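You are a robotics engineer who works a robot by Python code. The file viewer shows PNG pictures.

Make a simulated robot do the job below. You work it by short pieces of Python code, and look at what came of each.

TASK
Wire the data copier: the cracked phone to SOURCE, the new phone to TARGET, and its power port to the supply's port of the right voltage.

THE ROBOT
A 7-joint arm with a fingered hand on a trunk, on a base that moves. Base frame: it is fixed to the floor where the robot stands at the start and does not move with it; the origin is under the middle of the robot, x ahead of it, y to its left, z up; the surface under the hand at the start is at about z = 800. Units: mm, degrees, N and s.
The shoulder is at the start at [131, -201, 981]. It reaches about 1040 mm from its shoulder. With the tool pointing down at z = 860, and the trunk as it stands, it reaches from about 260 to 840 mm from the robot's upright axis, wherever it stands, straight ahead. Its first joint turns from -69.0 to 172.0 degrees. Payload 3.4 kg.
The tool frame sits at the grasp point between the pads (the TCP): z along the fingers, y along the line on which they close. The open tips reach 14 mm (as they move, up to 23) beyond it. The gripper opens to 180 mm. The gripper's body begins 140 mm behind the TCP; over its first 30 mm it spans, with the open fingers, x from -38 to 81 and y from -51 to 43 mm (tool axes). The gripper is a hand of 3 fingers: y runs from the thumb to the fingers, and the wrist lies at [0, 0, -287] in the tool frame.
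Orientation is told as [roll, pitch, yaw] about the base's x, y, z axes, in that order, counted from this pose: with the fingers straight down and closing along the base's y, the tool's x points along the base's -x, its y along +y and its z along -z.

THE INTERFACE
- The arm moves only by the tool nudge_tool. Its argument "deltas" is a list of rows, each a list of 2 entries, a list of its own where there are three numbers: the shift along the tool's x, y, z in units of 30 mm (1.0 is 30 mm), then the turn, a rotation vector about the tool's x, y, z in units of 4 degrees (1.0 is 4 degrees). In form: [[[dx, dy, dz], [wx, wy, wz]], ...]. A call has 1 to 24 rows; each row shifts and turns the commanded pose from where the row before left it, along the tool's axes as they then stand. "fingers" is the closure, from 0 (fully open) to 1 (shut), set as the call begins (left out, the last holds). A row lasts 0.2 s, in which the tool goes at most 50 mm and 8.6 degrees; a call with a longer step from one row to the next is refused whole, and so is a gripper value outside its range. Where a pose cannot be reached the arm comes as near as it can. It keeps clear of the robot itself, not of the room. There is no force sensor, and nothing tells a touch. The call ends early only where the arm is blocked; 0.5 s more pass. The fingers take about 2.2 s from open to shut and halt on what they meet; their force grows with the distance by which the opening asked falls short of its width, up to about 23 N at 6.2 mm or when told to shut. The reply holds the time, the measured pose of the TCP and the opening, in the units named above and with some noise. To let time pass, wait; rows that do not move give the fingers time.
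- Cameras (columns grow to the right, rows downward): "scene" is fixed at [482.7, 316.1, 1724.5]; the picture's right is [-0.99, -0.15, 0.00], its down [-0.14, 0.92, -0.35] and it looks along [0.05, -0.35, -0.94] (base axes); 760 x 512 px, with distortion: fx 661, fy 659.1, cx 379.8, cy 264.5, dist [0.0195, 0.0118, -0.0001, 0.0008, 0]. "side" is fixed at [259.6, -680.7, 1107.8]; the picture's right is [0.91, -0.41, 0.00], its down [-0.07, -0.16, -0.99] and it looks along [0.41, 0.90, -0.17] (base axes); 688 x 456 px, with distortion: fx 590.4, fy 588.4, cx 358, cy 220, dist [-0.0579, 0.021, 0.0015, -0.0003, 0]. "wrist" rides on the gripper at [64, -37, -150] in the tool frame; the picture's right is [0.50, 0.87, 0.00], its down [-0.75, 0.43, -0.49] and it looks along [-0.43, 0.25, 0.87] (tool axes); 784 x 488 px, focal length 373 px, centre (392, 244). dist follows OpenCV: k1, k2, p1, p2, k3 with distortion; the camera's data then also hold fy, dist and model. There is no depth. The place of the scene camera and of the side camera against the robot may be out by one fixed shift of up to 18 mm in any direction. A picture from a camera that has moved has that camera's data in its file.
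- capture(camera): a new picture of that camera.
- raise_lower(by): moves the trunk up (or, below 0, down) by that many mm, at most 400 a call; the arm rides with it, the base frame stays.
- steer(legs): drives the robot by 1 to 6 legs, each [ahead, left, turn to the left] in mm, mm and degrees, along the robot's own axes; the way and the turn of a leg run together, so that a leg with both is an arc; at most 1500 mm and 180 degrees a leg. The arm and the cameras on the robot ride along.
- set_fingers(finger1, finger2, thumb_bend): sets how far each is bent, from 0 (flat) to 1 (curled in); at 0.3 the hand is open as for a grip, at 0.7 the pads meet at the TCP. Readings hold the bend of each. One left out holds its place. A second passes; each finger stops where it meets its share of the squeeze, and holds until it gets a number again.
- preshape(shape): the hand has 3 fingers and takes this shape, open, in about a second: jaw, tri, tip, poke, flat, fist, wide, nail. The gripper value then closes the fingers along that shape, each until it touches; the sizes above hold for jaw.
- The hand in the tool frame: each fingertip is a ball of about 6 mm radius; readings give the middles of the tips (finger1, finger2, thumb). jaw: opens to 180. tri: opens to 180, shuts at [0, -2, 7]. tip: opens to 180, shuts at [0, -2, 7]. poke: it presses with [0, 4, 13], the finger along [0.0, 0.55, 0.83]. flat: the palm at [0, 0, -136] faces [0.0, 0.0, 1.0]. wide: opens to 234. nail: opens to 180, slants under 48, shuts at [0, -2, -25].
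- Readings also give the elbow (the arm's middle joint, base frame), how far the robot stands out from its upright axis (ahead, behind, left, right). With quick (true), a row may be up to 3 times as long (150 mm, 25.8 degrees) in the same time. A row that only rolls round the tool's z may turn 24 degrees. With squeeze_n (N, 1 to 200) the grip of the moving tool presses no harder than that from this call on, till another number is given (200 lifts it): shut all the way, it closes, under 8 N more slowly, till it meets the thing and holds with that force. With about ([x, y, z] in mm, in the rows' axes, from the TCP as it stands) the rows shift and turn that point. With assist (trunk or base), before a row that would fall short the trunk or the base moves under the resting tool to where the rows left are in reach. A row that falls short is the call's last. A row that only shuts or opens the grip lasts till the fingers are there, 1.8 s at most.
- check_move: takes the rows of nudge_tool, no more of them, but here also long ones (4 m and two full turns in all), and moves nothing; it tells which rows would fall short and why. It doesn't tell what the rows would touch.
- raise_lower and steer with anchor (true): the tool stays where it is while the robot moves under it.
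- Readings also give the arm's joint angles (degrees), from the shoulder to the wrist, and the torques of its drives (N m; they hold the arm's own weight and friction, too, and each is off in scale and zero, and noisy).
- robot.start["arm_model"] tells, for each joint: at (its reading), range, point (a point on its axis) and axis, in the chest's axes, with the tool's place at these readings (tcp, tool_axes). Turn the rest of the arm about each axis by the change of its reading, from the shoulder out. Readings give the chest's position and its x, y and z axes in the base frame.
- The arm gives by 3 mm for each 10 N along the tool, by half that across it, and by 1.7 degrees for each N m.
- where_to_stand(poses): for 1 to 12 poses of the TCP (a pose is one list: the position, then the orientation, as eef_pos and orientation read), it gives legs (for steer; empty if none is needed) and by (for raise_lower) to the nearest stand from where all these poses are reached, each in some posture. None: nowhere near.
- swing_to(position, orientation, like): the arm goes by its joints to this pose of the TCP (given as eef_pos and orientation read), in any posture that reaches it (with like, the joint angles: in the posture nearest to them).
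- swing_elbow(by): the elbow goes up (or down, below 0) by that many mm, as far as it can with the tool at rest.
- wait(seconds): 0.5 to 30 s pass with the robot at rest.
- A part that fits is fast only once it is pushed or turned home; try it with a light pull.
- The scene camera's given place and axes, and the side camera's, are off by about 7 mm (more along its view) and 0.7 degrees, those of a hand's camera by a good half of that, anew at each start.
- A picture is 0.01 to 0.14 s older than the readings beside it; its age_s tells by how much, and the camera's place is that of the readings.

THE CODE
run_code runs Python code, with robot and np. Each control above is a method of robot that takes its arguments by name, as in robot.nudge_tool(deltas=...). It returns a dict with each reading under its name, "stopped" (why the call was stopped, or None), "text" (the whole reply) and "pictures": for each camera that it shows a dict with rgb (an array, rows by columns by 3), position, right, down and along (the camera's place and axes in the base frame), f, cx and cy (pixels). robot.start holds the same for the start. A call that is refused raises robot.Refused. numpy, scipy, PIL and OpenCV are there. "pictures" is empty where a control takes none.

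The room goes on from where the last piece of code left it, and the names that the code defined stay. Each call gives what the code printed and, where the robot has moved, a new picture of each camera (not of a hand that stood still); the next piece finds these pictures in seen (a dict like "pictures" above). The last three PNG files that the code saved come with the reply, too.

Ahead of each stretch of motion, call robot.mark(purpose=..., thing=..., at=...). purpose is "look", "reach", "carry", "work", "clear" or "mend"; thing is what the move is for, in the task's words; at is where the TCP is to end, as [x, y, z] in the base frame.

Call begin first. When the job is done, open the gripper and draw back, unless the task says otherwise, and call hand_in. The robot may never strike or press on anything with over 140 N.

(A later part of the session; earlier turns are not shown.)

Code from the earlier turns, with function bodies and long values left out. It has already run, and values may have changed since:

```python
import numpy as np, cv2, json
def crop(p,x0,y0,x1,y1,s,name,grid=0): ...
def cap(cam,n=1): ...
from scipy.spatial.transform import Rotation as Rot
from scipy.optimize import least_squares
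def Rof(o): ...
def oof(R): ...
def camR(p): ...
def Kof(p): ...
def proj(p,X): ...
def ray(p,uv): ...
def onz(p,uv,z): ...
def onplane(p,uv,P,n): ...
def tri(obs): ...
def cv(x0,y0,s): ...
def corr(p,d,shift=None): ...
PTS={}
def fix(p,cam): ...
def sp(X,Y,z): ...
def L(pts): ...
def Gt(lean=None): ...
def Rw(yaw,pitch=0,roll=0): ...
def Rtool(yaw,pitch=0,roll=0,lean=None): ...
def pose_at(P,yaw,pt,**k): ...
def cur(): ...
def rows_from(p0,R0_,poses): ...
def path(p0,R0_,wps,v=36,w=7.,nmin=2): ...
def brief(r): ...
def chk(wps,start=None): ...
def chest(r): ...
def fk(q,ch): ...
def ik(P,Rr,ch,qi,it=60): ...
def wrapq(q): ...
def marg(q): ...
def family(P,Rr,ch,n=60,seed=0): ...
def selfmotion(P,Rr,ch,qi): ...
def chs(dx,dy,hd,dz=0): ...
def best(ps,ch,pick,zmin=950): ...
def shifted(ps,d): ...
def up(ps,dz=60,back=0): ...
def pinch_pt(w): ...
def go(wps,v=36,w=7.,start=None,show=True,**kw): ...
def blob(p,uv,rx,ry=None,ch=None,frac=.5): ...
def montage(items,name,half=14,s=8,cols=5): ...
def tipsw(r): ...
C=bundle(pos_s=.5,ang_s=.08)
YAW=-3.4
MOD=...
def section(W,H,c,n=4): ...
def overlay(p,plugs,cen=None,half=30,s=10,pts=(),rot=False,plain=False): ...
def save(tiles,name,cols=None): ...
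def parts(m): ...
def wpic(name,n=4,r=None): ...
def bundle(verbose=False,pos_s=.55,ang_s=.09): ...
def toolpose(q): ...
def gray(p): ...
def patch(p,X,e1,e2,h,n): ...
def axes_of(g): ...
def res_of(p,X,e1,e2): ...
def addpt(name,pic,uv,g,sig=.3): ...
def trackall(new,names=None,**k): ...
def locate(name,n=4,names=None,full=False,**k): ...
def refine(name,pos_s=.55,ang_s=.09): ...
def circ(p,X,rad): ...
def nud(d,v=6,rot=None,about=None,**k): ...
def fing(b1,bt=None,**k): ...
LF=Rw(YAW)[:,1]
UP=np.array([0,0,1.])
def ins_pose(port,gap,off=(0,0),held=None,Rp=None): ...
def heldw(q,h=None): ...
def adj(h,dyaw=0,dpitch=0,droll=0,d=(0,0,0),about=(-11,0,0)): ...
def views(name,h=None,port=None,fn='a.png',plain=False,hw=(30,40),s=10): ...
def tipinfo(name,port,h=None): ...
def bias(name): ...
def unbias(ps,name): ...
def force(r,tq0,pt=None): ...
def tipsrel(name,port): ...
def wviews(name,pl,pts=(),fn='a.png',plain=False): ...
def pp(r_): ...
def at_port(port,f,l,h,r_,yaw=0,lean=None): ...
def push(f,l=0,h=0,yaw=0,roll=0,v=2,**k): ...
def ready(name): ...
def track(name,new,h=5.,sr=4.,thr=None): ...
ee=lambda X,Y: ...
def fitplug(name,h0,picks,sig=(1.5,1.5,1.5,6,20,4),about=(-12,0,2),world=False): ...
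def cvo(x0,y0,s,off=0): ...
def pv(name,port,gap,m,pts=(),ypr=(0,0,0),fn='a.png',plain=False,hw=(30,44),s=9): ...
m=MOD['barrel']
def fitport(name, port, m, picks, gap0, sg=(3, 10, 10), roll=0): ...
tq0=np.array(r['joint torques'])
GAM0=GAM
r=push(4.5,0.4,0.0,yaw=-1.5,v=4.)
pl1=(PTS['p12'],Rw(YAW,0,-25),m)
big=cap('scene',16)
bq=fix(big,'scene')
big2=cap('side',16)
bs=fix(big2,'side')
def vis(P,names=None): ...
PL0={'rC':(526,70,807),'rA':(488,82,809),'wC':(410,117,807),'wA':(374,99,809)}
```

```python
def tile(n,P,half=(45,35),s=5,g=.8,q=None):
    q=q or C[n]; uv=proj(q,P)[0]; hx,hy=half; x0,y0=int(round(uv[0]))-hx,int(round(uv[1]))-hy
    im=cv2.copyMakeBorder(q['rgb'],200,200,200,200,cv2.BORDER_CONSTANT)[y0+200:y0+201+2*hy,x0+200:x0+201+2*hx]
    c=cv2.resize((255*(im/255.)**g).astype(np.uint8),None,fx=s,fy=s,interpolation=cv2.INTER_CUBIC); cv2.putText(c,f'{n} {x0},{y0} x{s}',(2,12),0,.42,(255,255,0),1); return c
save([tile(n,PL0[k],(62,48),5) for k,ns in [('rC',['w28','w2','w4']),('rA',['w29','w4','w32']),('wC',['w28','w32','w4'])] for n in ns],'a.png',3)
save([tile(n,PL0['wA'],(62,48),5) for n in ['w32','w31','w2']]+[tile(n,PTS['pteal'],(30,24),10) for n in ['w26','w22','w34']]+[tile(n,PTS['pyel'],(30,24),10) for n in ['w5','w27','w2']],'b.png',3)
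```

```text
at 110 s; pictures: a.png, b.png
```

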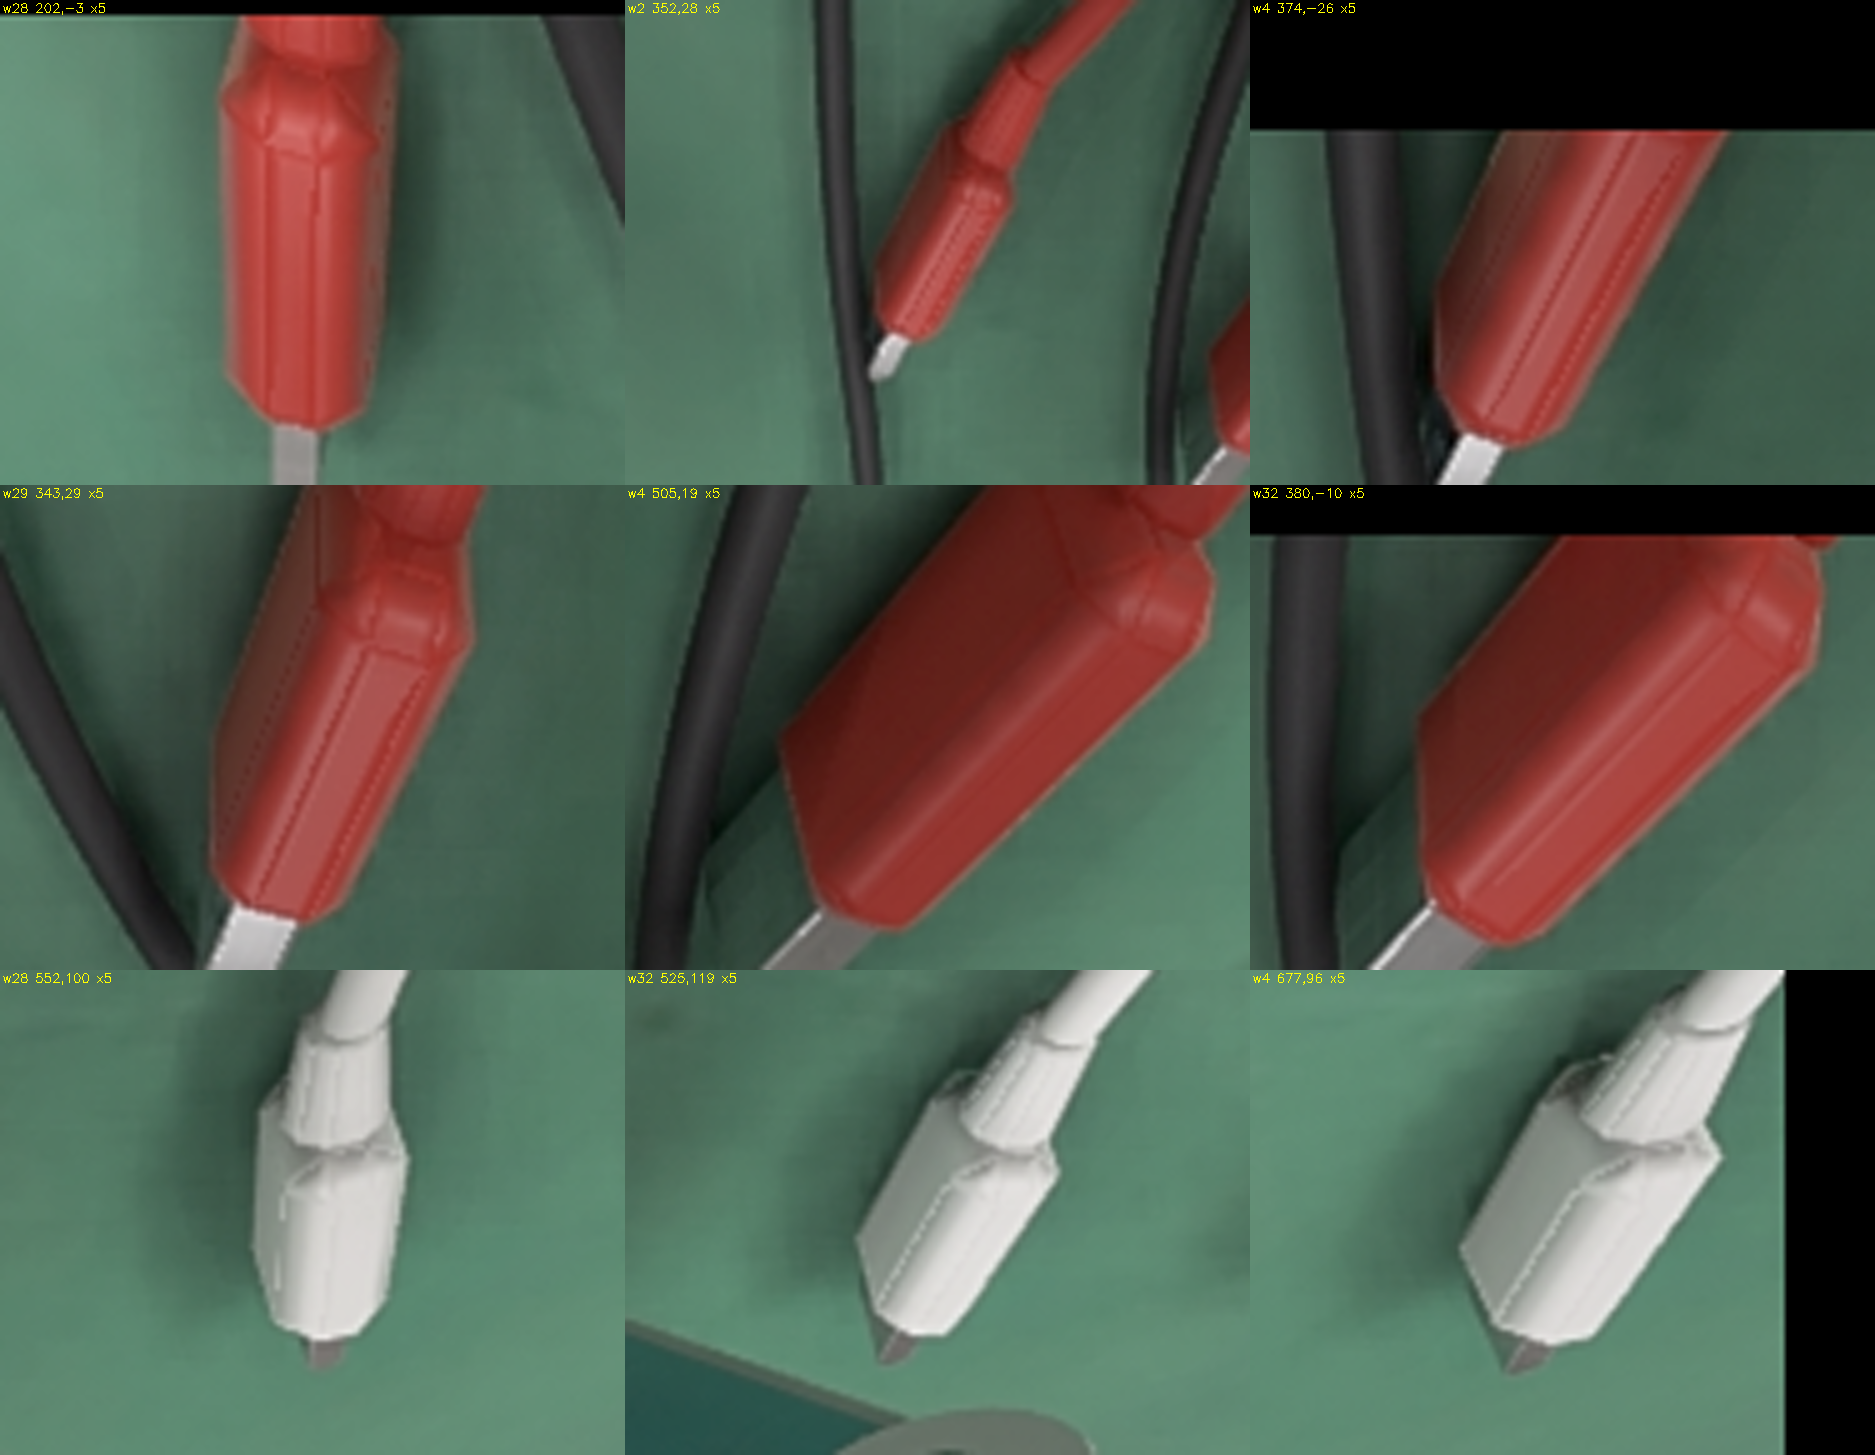

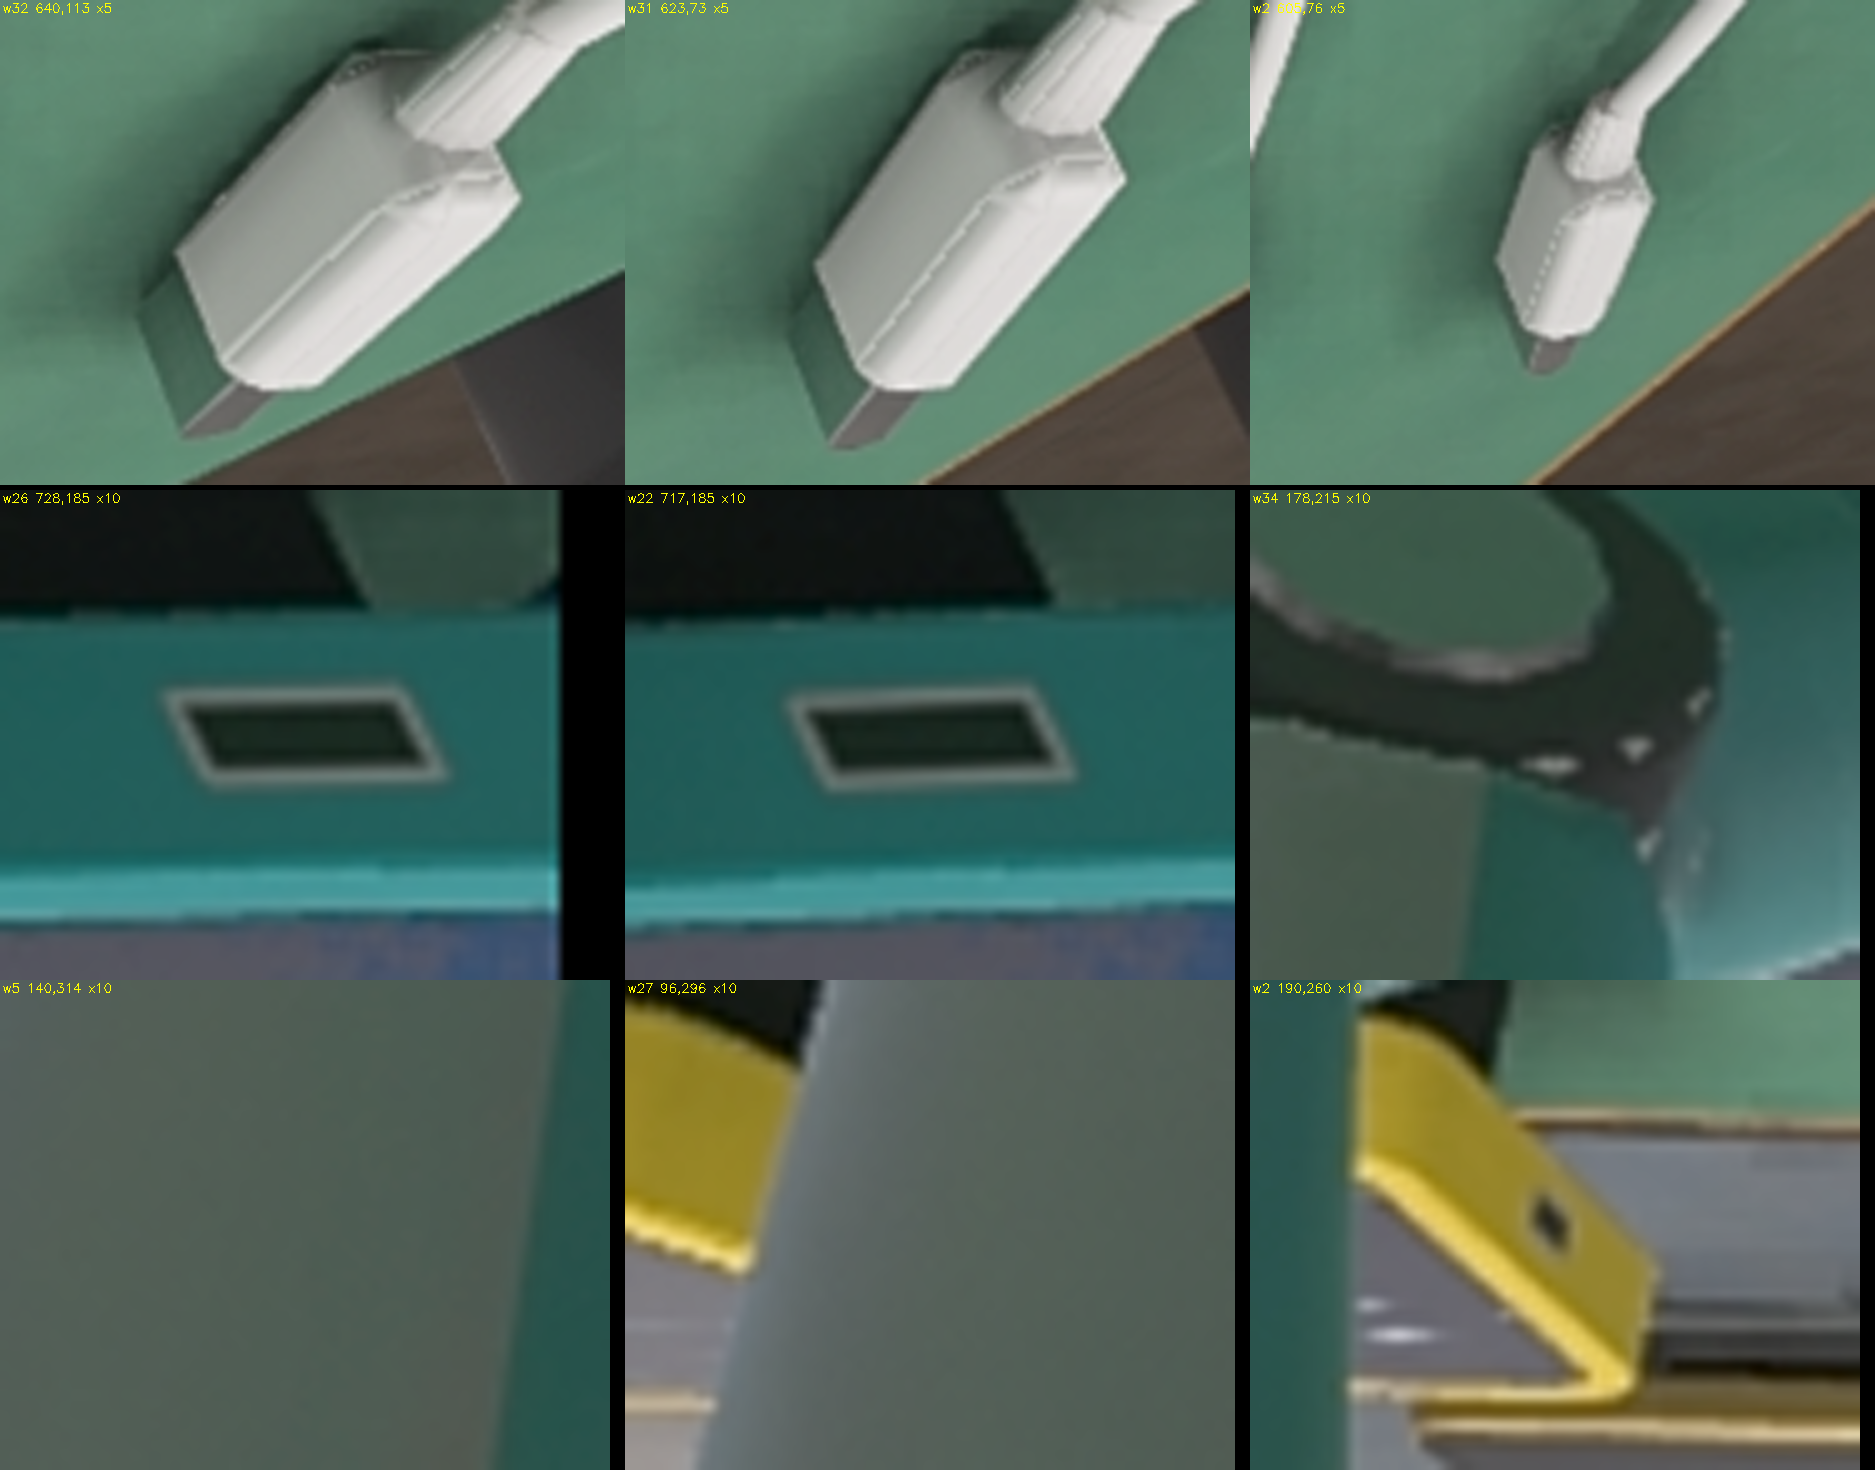

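```python
from scipy.ndimage import map_coordinates
def score(q,col):
    im=q['rgb'].astype(float); R_,G_,B_=im[...,0],im[...,1],im[...,2]
    if col=='r': return (R_-np.maximum(G_,B_*.9)-.12*(R_+G_+B_)/3)/12.
    mx=im.max(2); return ((R_+2-np.maximum(G_,B_))/(mx+10)+.17)*8
def hull(q,P,R,m,i):
    a,b=parts(m)[i]; X=np.r_[a,b]; uv=proj(q,P+X@R.T); h=cv2.convexHull(uv.astype(np.float32),returnPoints=False)[:,0]; return X[h],uv[h]
def edges(q,col,pl,rng=5,step=2.,excl=()):
    P,R,m=pl; X,uv=hull(q,P,R,m,0); S=score(q,col); out=[]; c=uv.mean(0)
    oth=[hull(q,P,R,m,i)[1].astype(np.float32) for i in (1,2)]; acc=0
    for i in range(len(X)):
        j=(i+1)%len(X); L=np.linalg.norm(uv[j]-uv[i])
        if L<1e-3: continue
        t=(uv[j]-uv[i])/L; n=np.array([t[1],-t[0]]); n*=np.sign(n@(uv[i]-c))
        s=step-acc
        while s<L:
            p=uv[i]+t*s; s+=step
            if not(3<p[0]<q['rgb'].shape[1]-4 and 3<p[1]<q['rgb'].shape[0]-4): continue
            if any(cv2.pointPolygonTest(o,(float(p[0]),float(p[1])),True)>(-1.5,-3.)[k] for k,o in enumerate(oth)): continue
            if any(np.linalg.norm(p-e[:2])<e[2] for e in excl): continue
            d=np.arange(-rng,rng+.01,.25); v=map_coordinates(S,[(p[1]+d*n[1]),(p[0]+d*n[0])],order=1,mode='nearest')
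            k=np.where((v[:-1]>0)&(v[1:]<=0))[0]
            if len(k)==0: continue
            k=k[np.argmin(abs(d[k]))]; dd=d[k]+.25*v[k]/(v[k]-v[k+1]); out.append((p+n*dd,n))
        acc=step-(s-L)
    return out
def sres(q,pl,E):
    if not E: return np.zeros(0)
    P,R,m=pl; a,b=parts(m)[0]; uv=proj(q,P+np.r_[a,b]@R.T); N=np.array([e[1] for e in E]); p=np.array([e[0] for e in E])
    return (uv@N.T).max(0)-(p*N).sum(1)
def fitdims(cams,col,P0,yaw0,m0,roll0=90,fixdim=False):
    def mk(x):
        m=dict(m0,L=m0['L']+x[6],W=m0['W']+x[7],H=m0['H']+x[8],c=m0['c']+x[9]); return (np.array(P0,float)+x[:3],Rw(yaw0+x[3],x[4],roll0+x[5]),m)
    x=np.zeros(10); sg=np.array([5,5,2,10,3,5]+([.01]*4 if fixdim else [3,3,3,1.]))
    for rng in (9,6,3,2):
        E=[edges(q,col,mk(x),rng) for q in cams]
        s=least_squares(lambda x:np.r_[np.concatenate([sres(q,mk(x),e) for q,e in zip(cams,E)])/1.,x/sg],x,loss='soft_l1'); x=s.x
    pl=mk(x); print('P',pl[0],'ypr',yaw0+x[3],x[4],roll0+x[5],{k:round(pl[2][k],2) for k in 'LWHc'},'n',[len(e) for e in E],'rms',[np.std(sres(q,pl,e)).round(2) for q,e in zip(cams,E)])
    return pl
ns=['w2','w3','w4','w27','w28','w29','w31','w32']
PLG={}
PLG['rA']=fitdims([C[n] for n in ns],'r',(491.9,92.3,809),71,dict(MOD['A'],c=2.4))
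PLG['rC']=fitdims([C[n] for n in ns[:6]],'r',(529.9,78.7,807),70,dict(MOD['C'],c=2.2))
PLG['wC']=fitdims([C[n] for n in ns],'w',(406.2,126.6,807),112,dict(MOD['C'],c=2.2))
PLG['wA']=fitdims([C[n] for n in ['w2','w27','w28','w31','w32']],'w',(370.3,109,809),113.5,dict(MOD['A'],c=2.4))
save([overlay(C[n],[PLG[k]],half=(62,62),s=5) for k,nn in [('rA',['w2','w29','w32']),('rC',['w2','w28','w4'])] for n in nn],'a.png',3)
save([overlay(C[n],[PLG[k]],half=(50,50),s=6) for k,nn in [('wA',['w2','w31','w32']),('wC',['w2','w28','w4'])] for n in nn],'b.png',3)
```

```text
P [491.01  91.07 808.85] ypr 70.34685883964744 -0.409128355417465 90.58060058236659 {'L': np.float64(24.15), 'W': np.float64(15.41), 'H': np.float64(9.26), 'c': np.float64(3.2)} n [45, 86, 106, 63, 84, 89, 41, 81] rms [np.float64(0.27), np.float64(0.44), np.float64(0.46), np.float64(0.45), np.float64(0.26), np.float64(0.31), np.float64(0.58), np.float64(0.65)]
P [529.89  78.89 806.19] ypr 68.05147407331926 4.924141051391799 89.39792117947373 {'L': np.float64(22.42), 'W': np.float64(10.45), 'H': np.float64(7.88), 'c': np.float64(2.46)} n [38, 42, 62, 25, 81, 77] rms [np.float64(0.38), np.float64(0.41), np.float64(0.55), np.float64(0.47), np.float64(0.3), np.float64(0.31)]
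P [404.8  127.4  807.18] ypr 112.97051297929623 0.3382808060167036 85.33742961721205 {'L': np.float64(24.73), 'W': np.float64(12.85), 'H': np.float64(7.92), 'c': np.float64(4.25)} n [24, 55, 56, 50, 46, 48, 46, 47] rms [np.float64(0.17), np.float64(0.34), np.float64(0.44), np.float64(0.27), np.float64(0.33), np.float64(0.21), np.float64(0.34), np.float64(0.39)]
P [370.52 108.1  809.84] ypr 108.77158139390039 -4.102781123825376 90.25181710879878 {'L': np.float64(22.42), 'W': np.float64(15.83), 'H': np.float64(7.46), 'c': np.float64(2.27)} n [34, 49, 51, 68, 71] rms [np.float64(0.34), np.float64(0.36), np.float64(0.31), np.float64(0.23), np.float64(0.28)]
at 110 s; pictures: a.png, b.png
```

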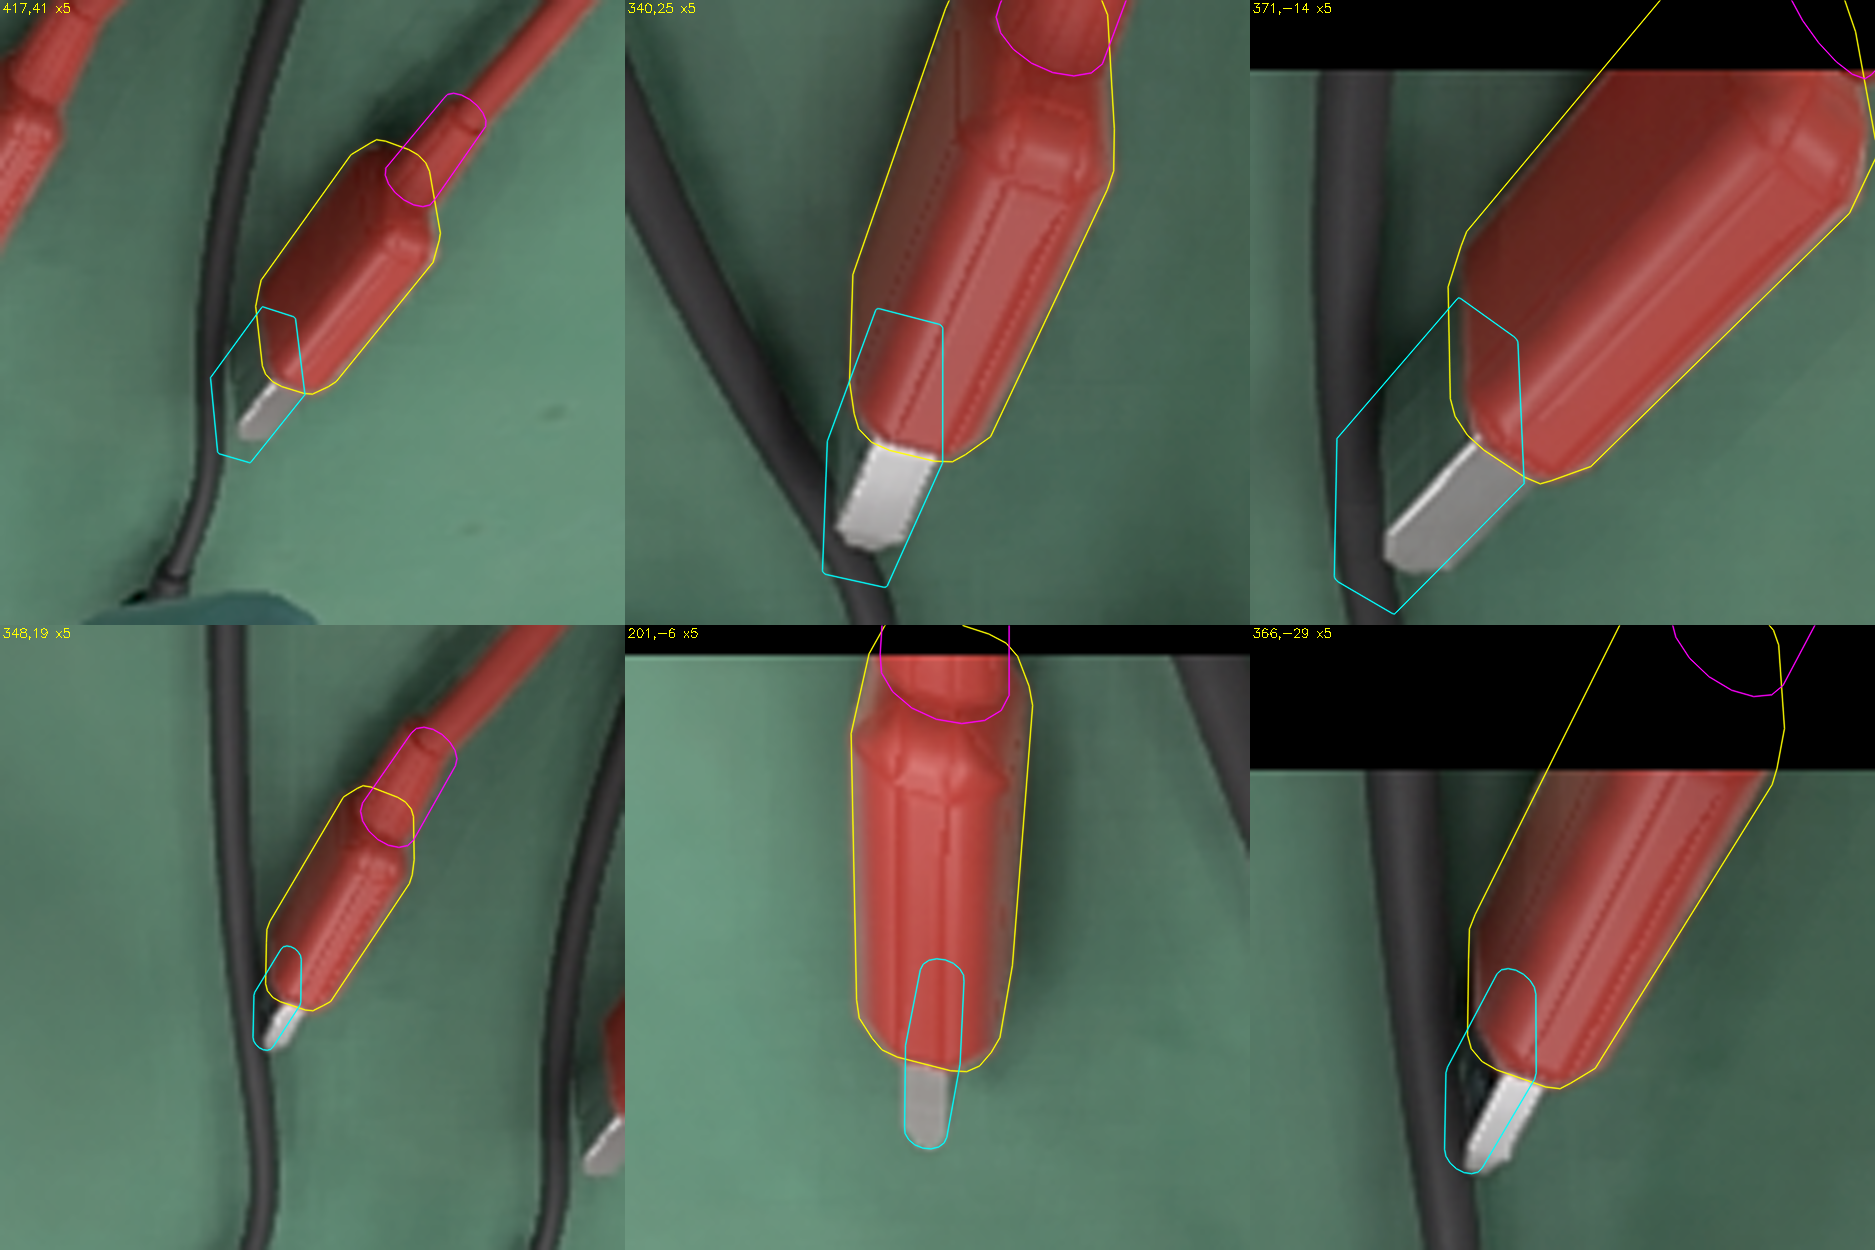

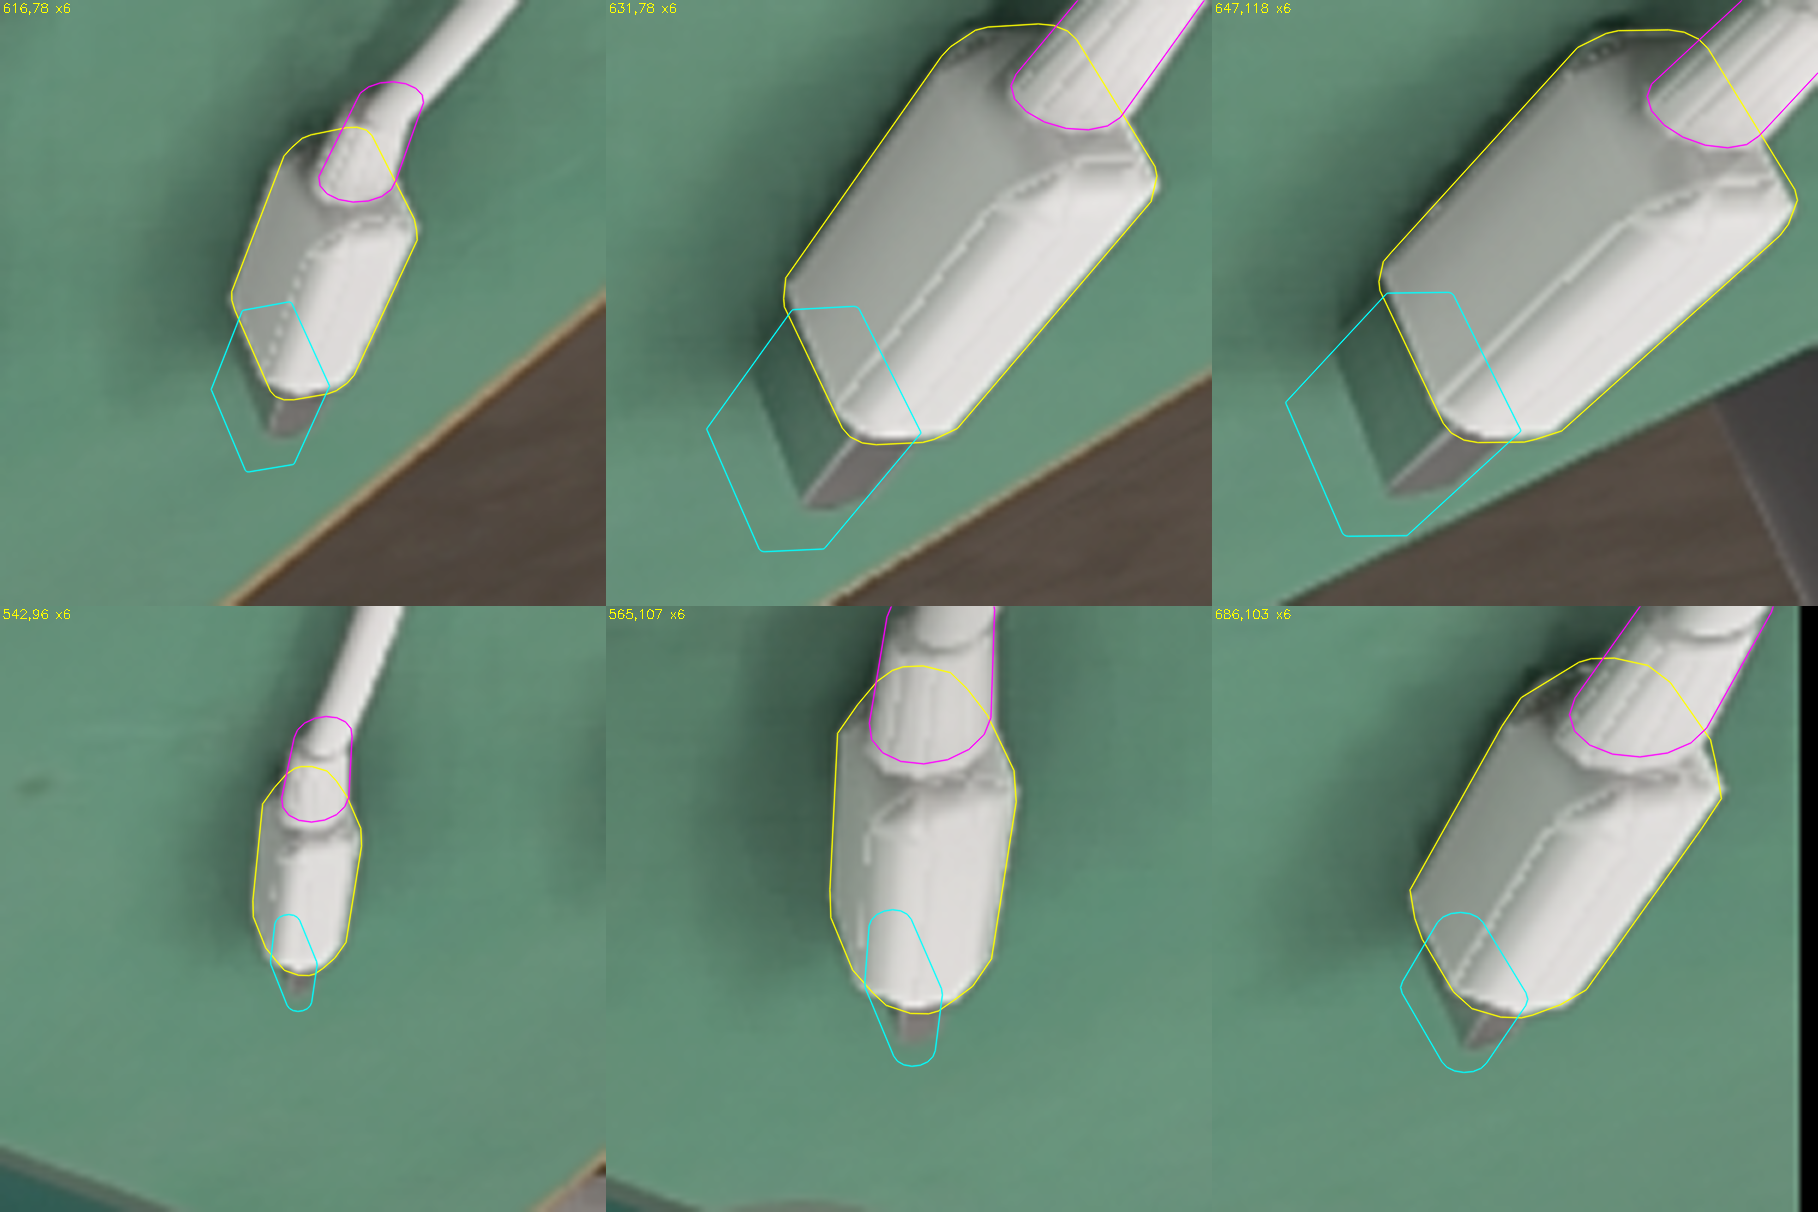

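```python
def rect(q,O,e1,e2,a,b,s=20,g=.7):
    xs=np.arange(a[0],a[1],1/s); ys=np.arange(b[1],b[0],-1/s); X=O+xs[None,:,None]*e1+ys[:,None,None]*e2
    uv=proj(q,X.reshape(-1,3)).reshape(len(ys),len(xs),2).astype(np.float32)
    c=cv2.remap((255*(q['rgb']/255.)**g).astype(np.uint8),uv[...,0],uv[...,1],cv2.INTER_CUBIC)
    for x in range(int(np.ceil(a[0])),int(a[1])+1): X_=int((x-a[0])*s); cv2.line(c,(X_,0),(X_,12 if x%5==0 else 5),(255,255,0),1); (x%5==0) and cv2.putText(c,str(x),(X_-6,24),0,.4,(255,255,0),1)
    for y in range(int(np.ceil(b[0])),int(b[1])+1): Y_=int((b[1]-y)*s); cv2.line(c,(0,Y_),(12 if y%5==0 else 5,Y_),(255,255,0),1); (y%5==0) and cv2.putText(c,str(y),(14,Y_+4),0,.4,(255,255,0),1)
    return c
t=[rect(C[n],PTS[k],-LF,UP,(-9,9),(-6,6),22) for n,k in [('w26','pteal'),('w2','pteal'),('w1','pteal'),('w0','pteal'),('w49','ptgt'),('w2','pyel'),('w1','pyel'),('w0','pyel')]]
save(t,'a.png',4)
t=[]
for k,ns in [('rC',['w2','w3','w4','w32']),('wC',['w2','w4','w31','w32']),('rA',['w2','w4','w29','w32']),('wA',['w2','w27','w31','w32'])]:
    P,R,mm=PLG[k]; a=R[:,0]*[1,1,0]; a/=np.linalg.norm(a); l=np.cross(UP,a)
    for n in ns:
        sgn=np.sign((C[n]['position']-P)@l)
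        t.append(rect(C[n],P+l*sgn*mm['sh']/2,a,UP,(-8,14),(-9,9),20,.6))
save(t,'b.png',4)
print({n:C[n]['position'].round() for n in ['w0','w1','w2','w3','w4','w27','w29','w31','w32']})
```

```text
{'w0': array([ 320., -260., 1194.]), 'w1': array([ 117.,   25., 1195.]), 'w2': array([540., -67., 967.]), 'w3': array([537.,   8., 906.]), 'w4': array([536.,   8., 899.]), 'w27': array([496.,  10., 912.]), 'w29': array([488.,   5., 899.]), 'w31': array([511.,  19., 914.]), 'w32': array([518.,  25., 899.])}
at 110 s; pictures: a.png, b.png
```

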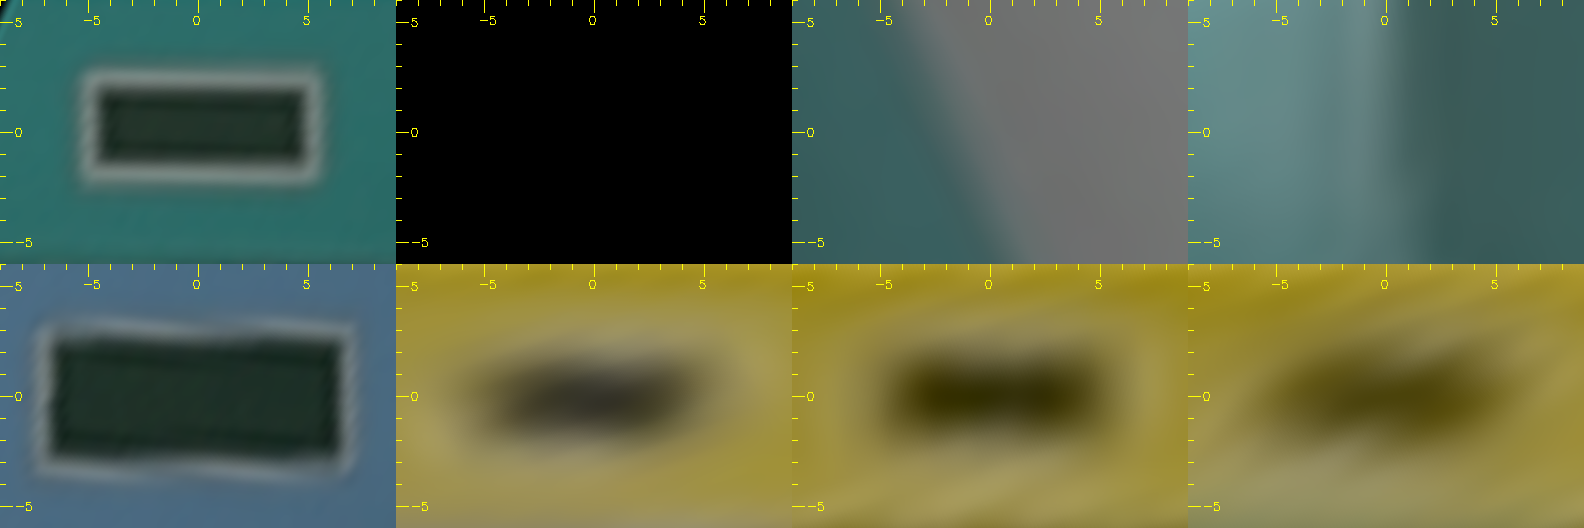

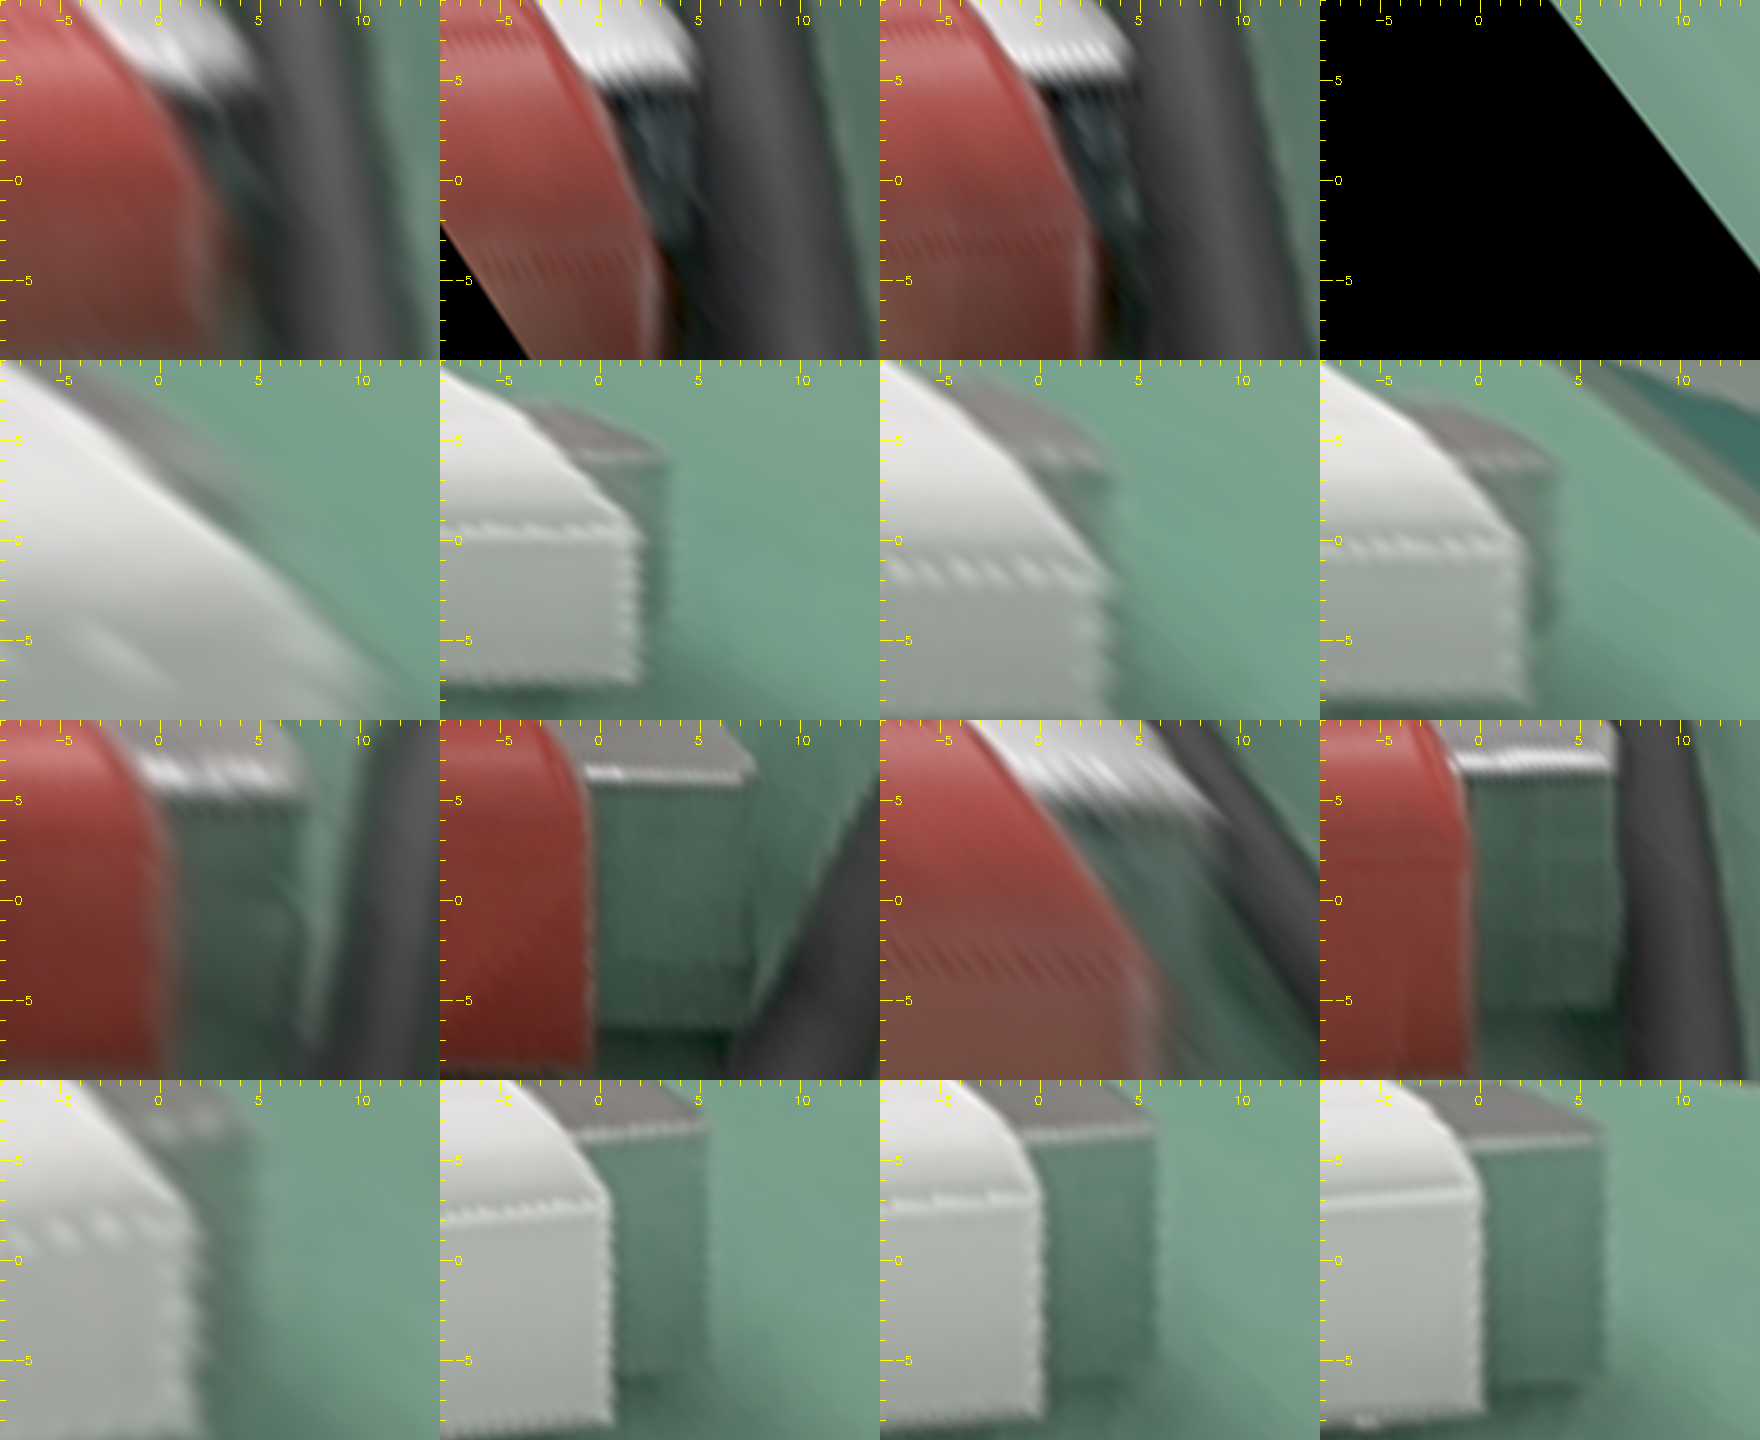

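```python
parts_old=parts
def parts(m):
    if 'cr' not in m: return parts_old(m)
    c=m['c']; ring=lambda x,s:np.c_[np.full(len(s),x),s]; cr=m['cr']; sec=section(m['W'],m['H'],c,4)
    rear=np.vstack([ring(-m['L']+cr,sec),ring(-m['L'],section(m['W']-2*m['ci'],m['H']-2*m['ci'],max(c-m['ci']*.7,.2),4))])
    s=section(m['sw'],m['sh'],.3,3); s2=section(m['sw']-1.6,m['sh']-1.4,.2,3)
    return [(rear,ring(0,sec)),(np.vstack([ring(0,s),ring(m['sl']-1.,s)]),ring(m['sl'],s2)),(ring(-m['L']-8.5,section(4.8,4.8,2.4,5)),ring(-m['L'],section(6.2,6.2,3.1,5)))]
def edges(q,col,pl,rng=5,step=2.,excl=()):
    P,R,m=pl; X,uv=hull(q,P,R,m,0); S=score(q,col); out=[]; c=uv.mean(0); Rch=q['rgb'][...,0].astype(float)
    oth=[hull(q,P,R,m,i)[1].astype(np.float32) for i in (1,2)]; acc=0
    for i in range(len(X)):
        j=(i+1)%len(X); L=np.linalg.norm(uv[j]-uv[i])
        if L<1e-3: continue
        t=(uv[j]-uv[i])/L; n=np.array([t[1],-t[0]]); n*=np.sign(n@(uv[i]-c)); s=step-acc
        while s<L:
            p=uv[i]+t*s; s+=step
            if not(3<p[0]<q['rgb'].shape[1]-4 and 3<p[1]<q['rgb'].shape[0]-4): continue
            if any(cv2.pointPolygonTest(o,(float(p[0]),float(p[1])),True)>(-1.5,-3.)[k] for k,o in enumerate(oth)): continue
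            if any(np.linalg.norm(p-e[:2])<e[2] for e in excl): continue
            d=np.arange(-rng,rng+.01,.25); v=map_coordinates(S,[(p[1]+d*n[1]),(p[0]+d*n[0])],order=1,mode='nearest')
            k=np.where((v[:-1]>0)&(v[1:]<=0))[0]
            if len(k)==0: continue
            k=k[np.argmin(abs(d[k]))]; dd=d[k]+.25*v[k]/(v[k]-v[k+1])
            e=dd+np.arange(-2.5,2.01,.1); I=(S if col=='r' else Rch); w_=map_coordinates(I,[(p[1]+e*n[1]),(p[0]+e*n[0])],order=3,mode='nearest',prefilter=False); g=-np.gradient(w_)
            if g.max()>(.03 if col=='r' else .8): gg=np.clip(g-.5*g.max(),0,None); dd=(gg*e).sum()/gg.sum()
            out.append((p+n*dd,n))
        acc=step-(s-L)
    return out
def fitdims(sets,m0):
    keys=['L','W','H','c','cr','ci']; n=len(sets)
    def mk(x,i):
        m=dict(m0,**{k:m0[k]+x[j] for j,k in enumerate(keys)}); y=x[6+6*i:12+6*i]; _,_,P0,yaw0=sets[i]
        return (np.array(P0,float)+y[:3],Rw(yaw0+y[3],y[4],90+y[5]),m)
    x=np.zeros(6+6*n); sg=np.array([2,2,2,.7,.7,.7]+[5,5,.7,10,1.,2]*n)
    for rng in (7,4,2.5,2):
        E=[[edges(q,s[1],mk(x,i),rng) for q in s[0]] for i,s in enumerate(sets)]
        so=least_squares(lambda x:np.r_[np.concatenate([sres(q,mk(x,i),e) for i,s in enumerate(sets) for q,e in zip(s[0],E[i])])/1.5,x/sg],x,loss='soft_l1'); x=so.x
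    for i,s in enumerate(sets):
        pl=mk(x,i); print('P',pl[0],'ypr',Rot.from_matrix(pl[1]).as_euler('ZYX',degrees=True),{k:round(float(pl[2][k]),2) for k in keys},'rms',[float(np.std(sres(q,pl,e)).round(2)) for q,e in zip(s[0],E[i])])
    return [mk(x,i) for i in range(n)]
ns=['w2','w3','w4','w27','w28','w29','w31','w32']
mA=dict(L=22.,W=16.,H=8.3,c=2.4,cr=2.,ci=1.5,sl=9.,sw=12.,sh=4.5,round=False); mC=dict(L=21.,W=12.,H=7.,c=2.2,cr=2.,ci=1.3,sl=6.3,sw=8.3,sh=2.5,round=False)
PLG['rA'],PLG['wA']=fitdims([([C[n] for n in ns],'r',(490.6,89.8,809),70.5),([C[n] for n in ['w2','w27','w28','w31','w32']],'w',(370.8,107.2,809),110)],mA)
PLG['rC'],PLG['wC']=fitdims([([C[n] for n in ns[:6]],'r',(529.6,78,807),68.5),([C[n] for n in ns],'w',(405.5,126,807),113)],mC)
save([overlay(C[n],[PLG[k]],half=(62,62),s=5) for k,nn in [('rA',['w2','w29','w32']),('rC',['w2','w28','w4'])] for n in nn],'a.png',3)
save([overlay(C[n],[PLG[k]],half=(50,50),s=6) for k,nn in [('wA',['w2','w31','w32']),('wC',['w2','w28','w4'])] for n in nn],'b.png',3)
```

```text
P [490.55  88.35 809.18] ypr [68.42 -0.6  88.69] {'L': 21.09, 'W': 16.04, 'H': 7.98, 'c': 3.42, 'cr': 1.96, 'ci': 1.8} rms [0.16, 0.3, 0.27, 0.33, 0.24, 0.31, 0.79, 0.67]
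P [370.76 106.11 809.23] ypr [111.62  -0.78  89.13] {'L': 21.09, 'W': 16.04, 'H': 7.98, 'c': 3.42, 'cr': 1.96, 'ci': 1.8} rms [0.62, 0.27, 0.39, 0.35, 0.3]
P [528.83  76.89 806.54] ypr [70.05  0.33 90.2 ] {'L': 19.05, 'W': 11.94, 'H': 7.37, 'c': 3.21, 'cr': 2.09, 'ci': 1.39} rms [0.52, 0.63, 0.48, 0.53, 0.39, 0.44]
P [406.52 123.96 807.37] ypr [111.65  -0.8   87.3 ] {'L': 19.05, 'W': 11.94, 'H': 7.37, 'c': 3.21, 'cr': 2.09, 'ci': 1.39} rms [0.3, 0.44, 0.5, 0.32, 0.4, 0.3, 0.23, 0.55]
at 110 s; pictures: a.png, b.png
```

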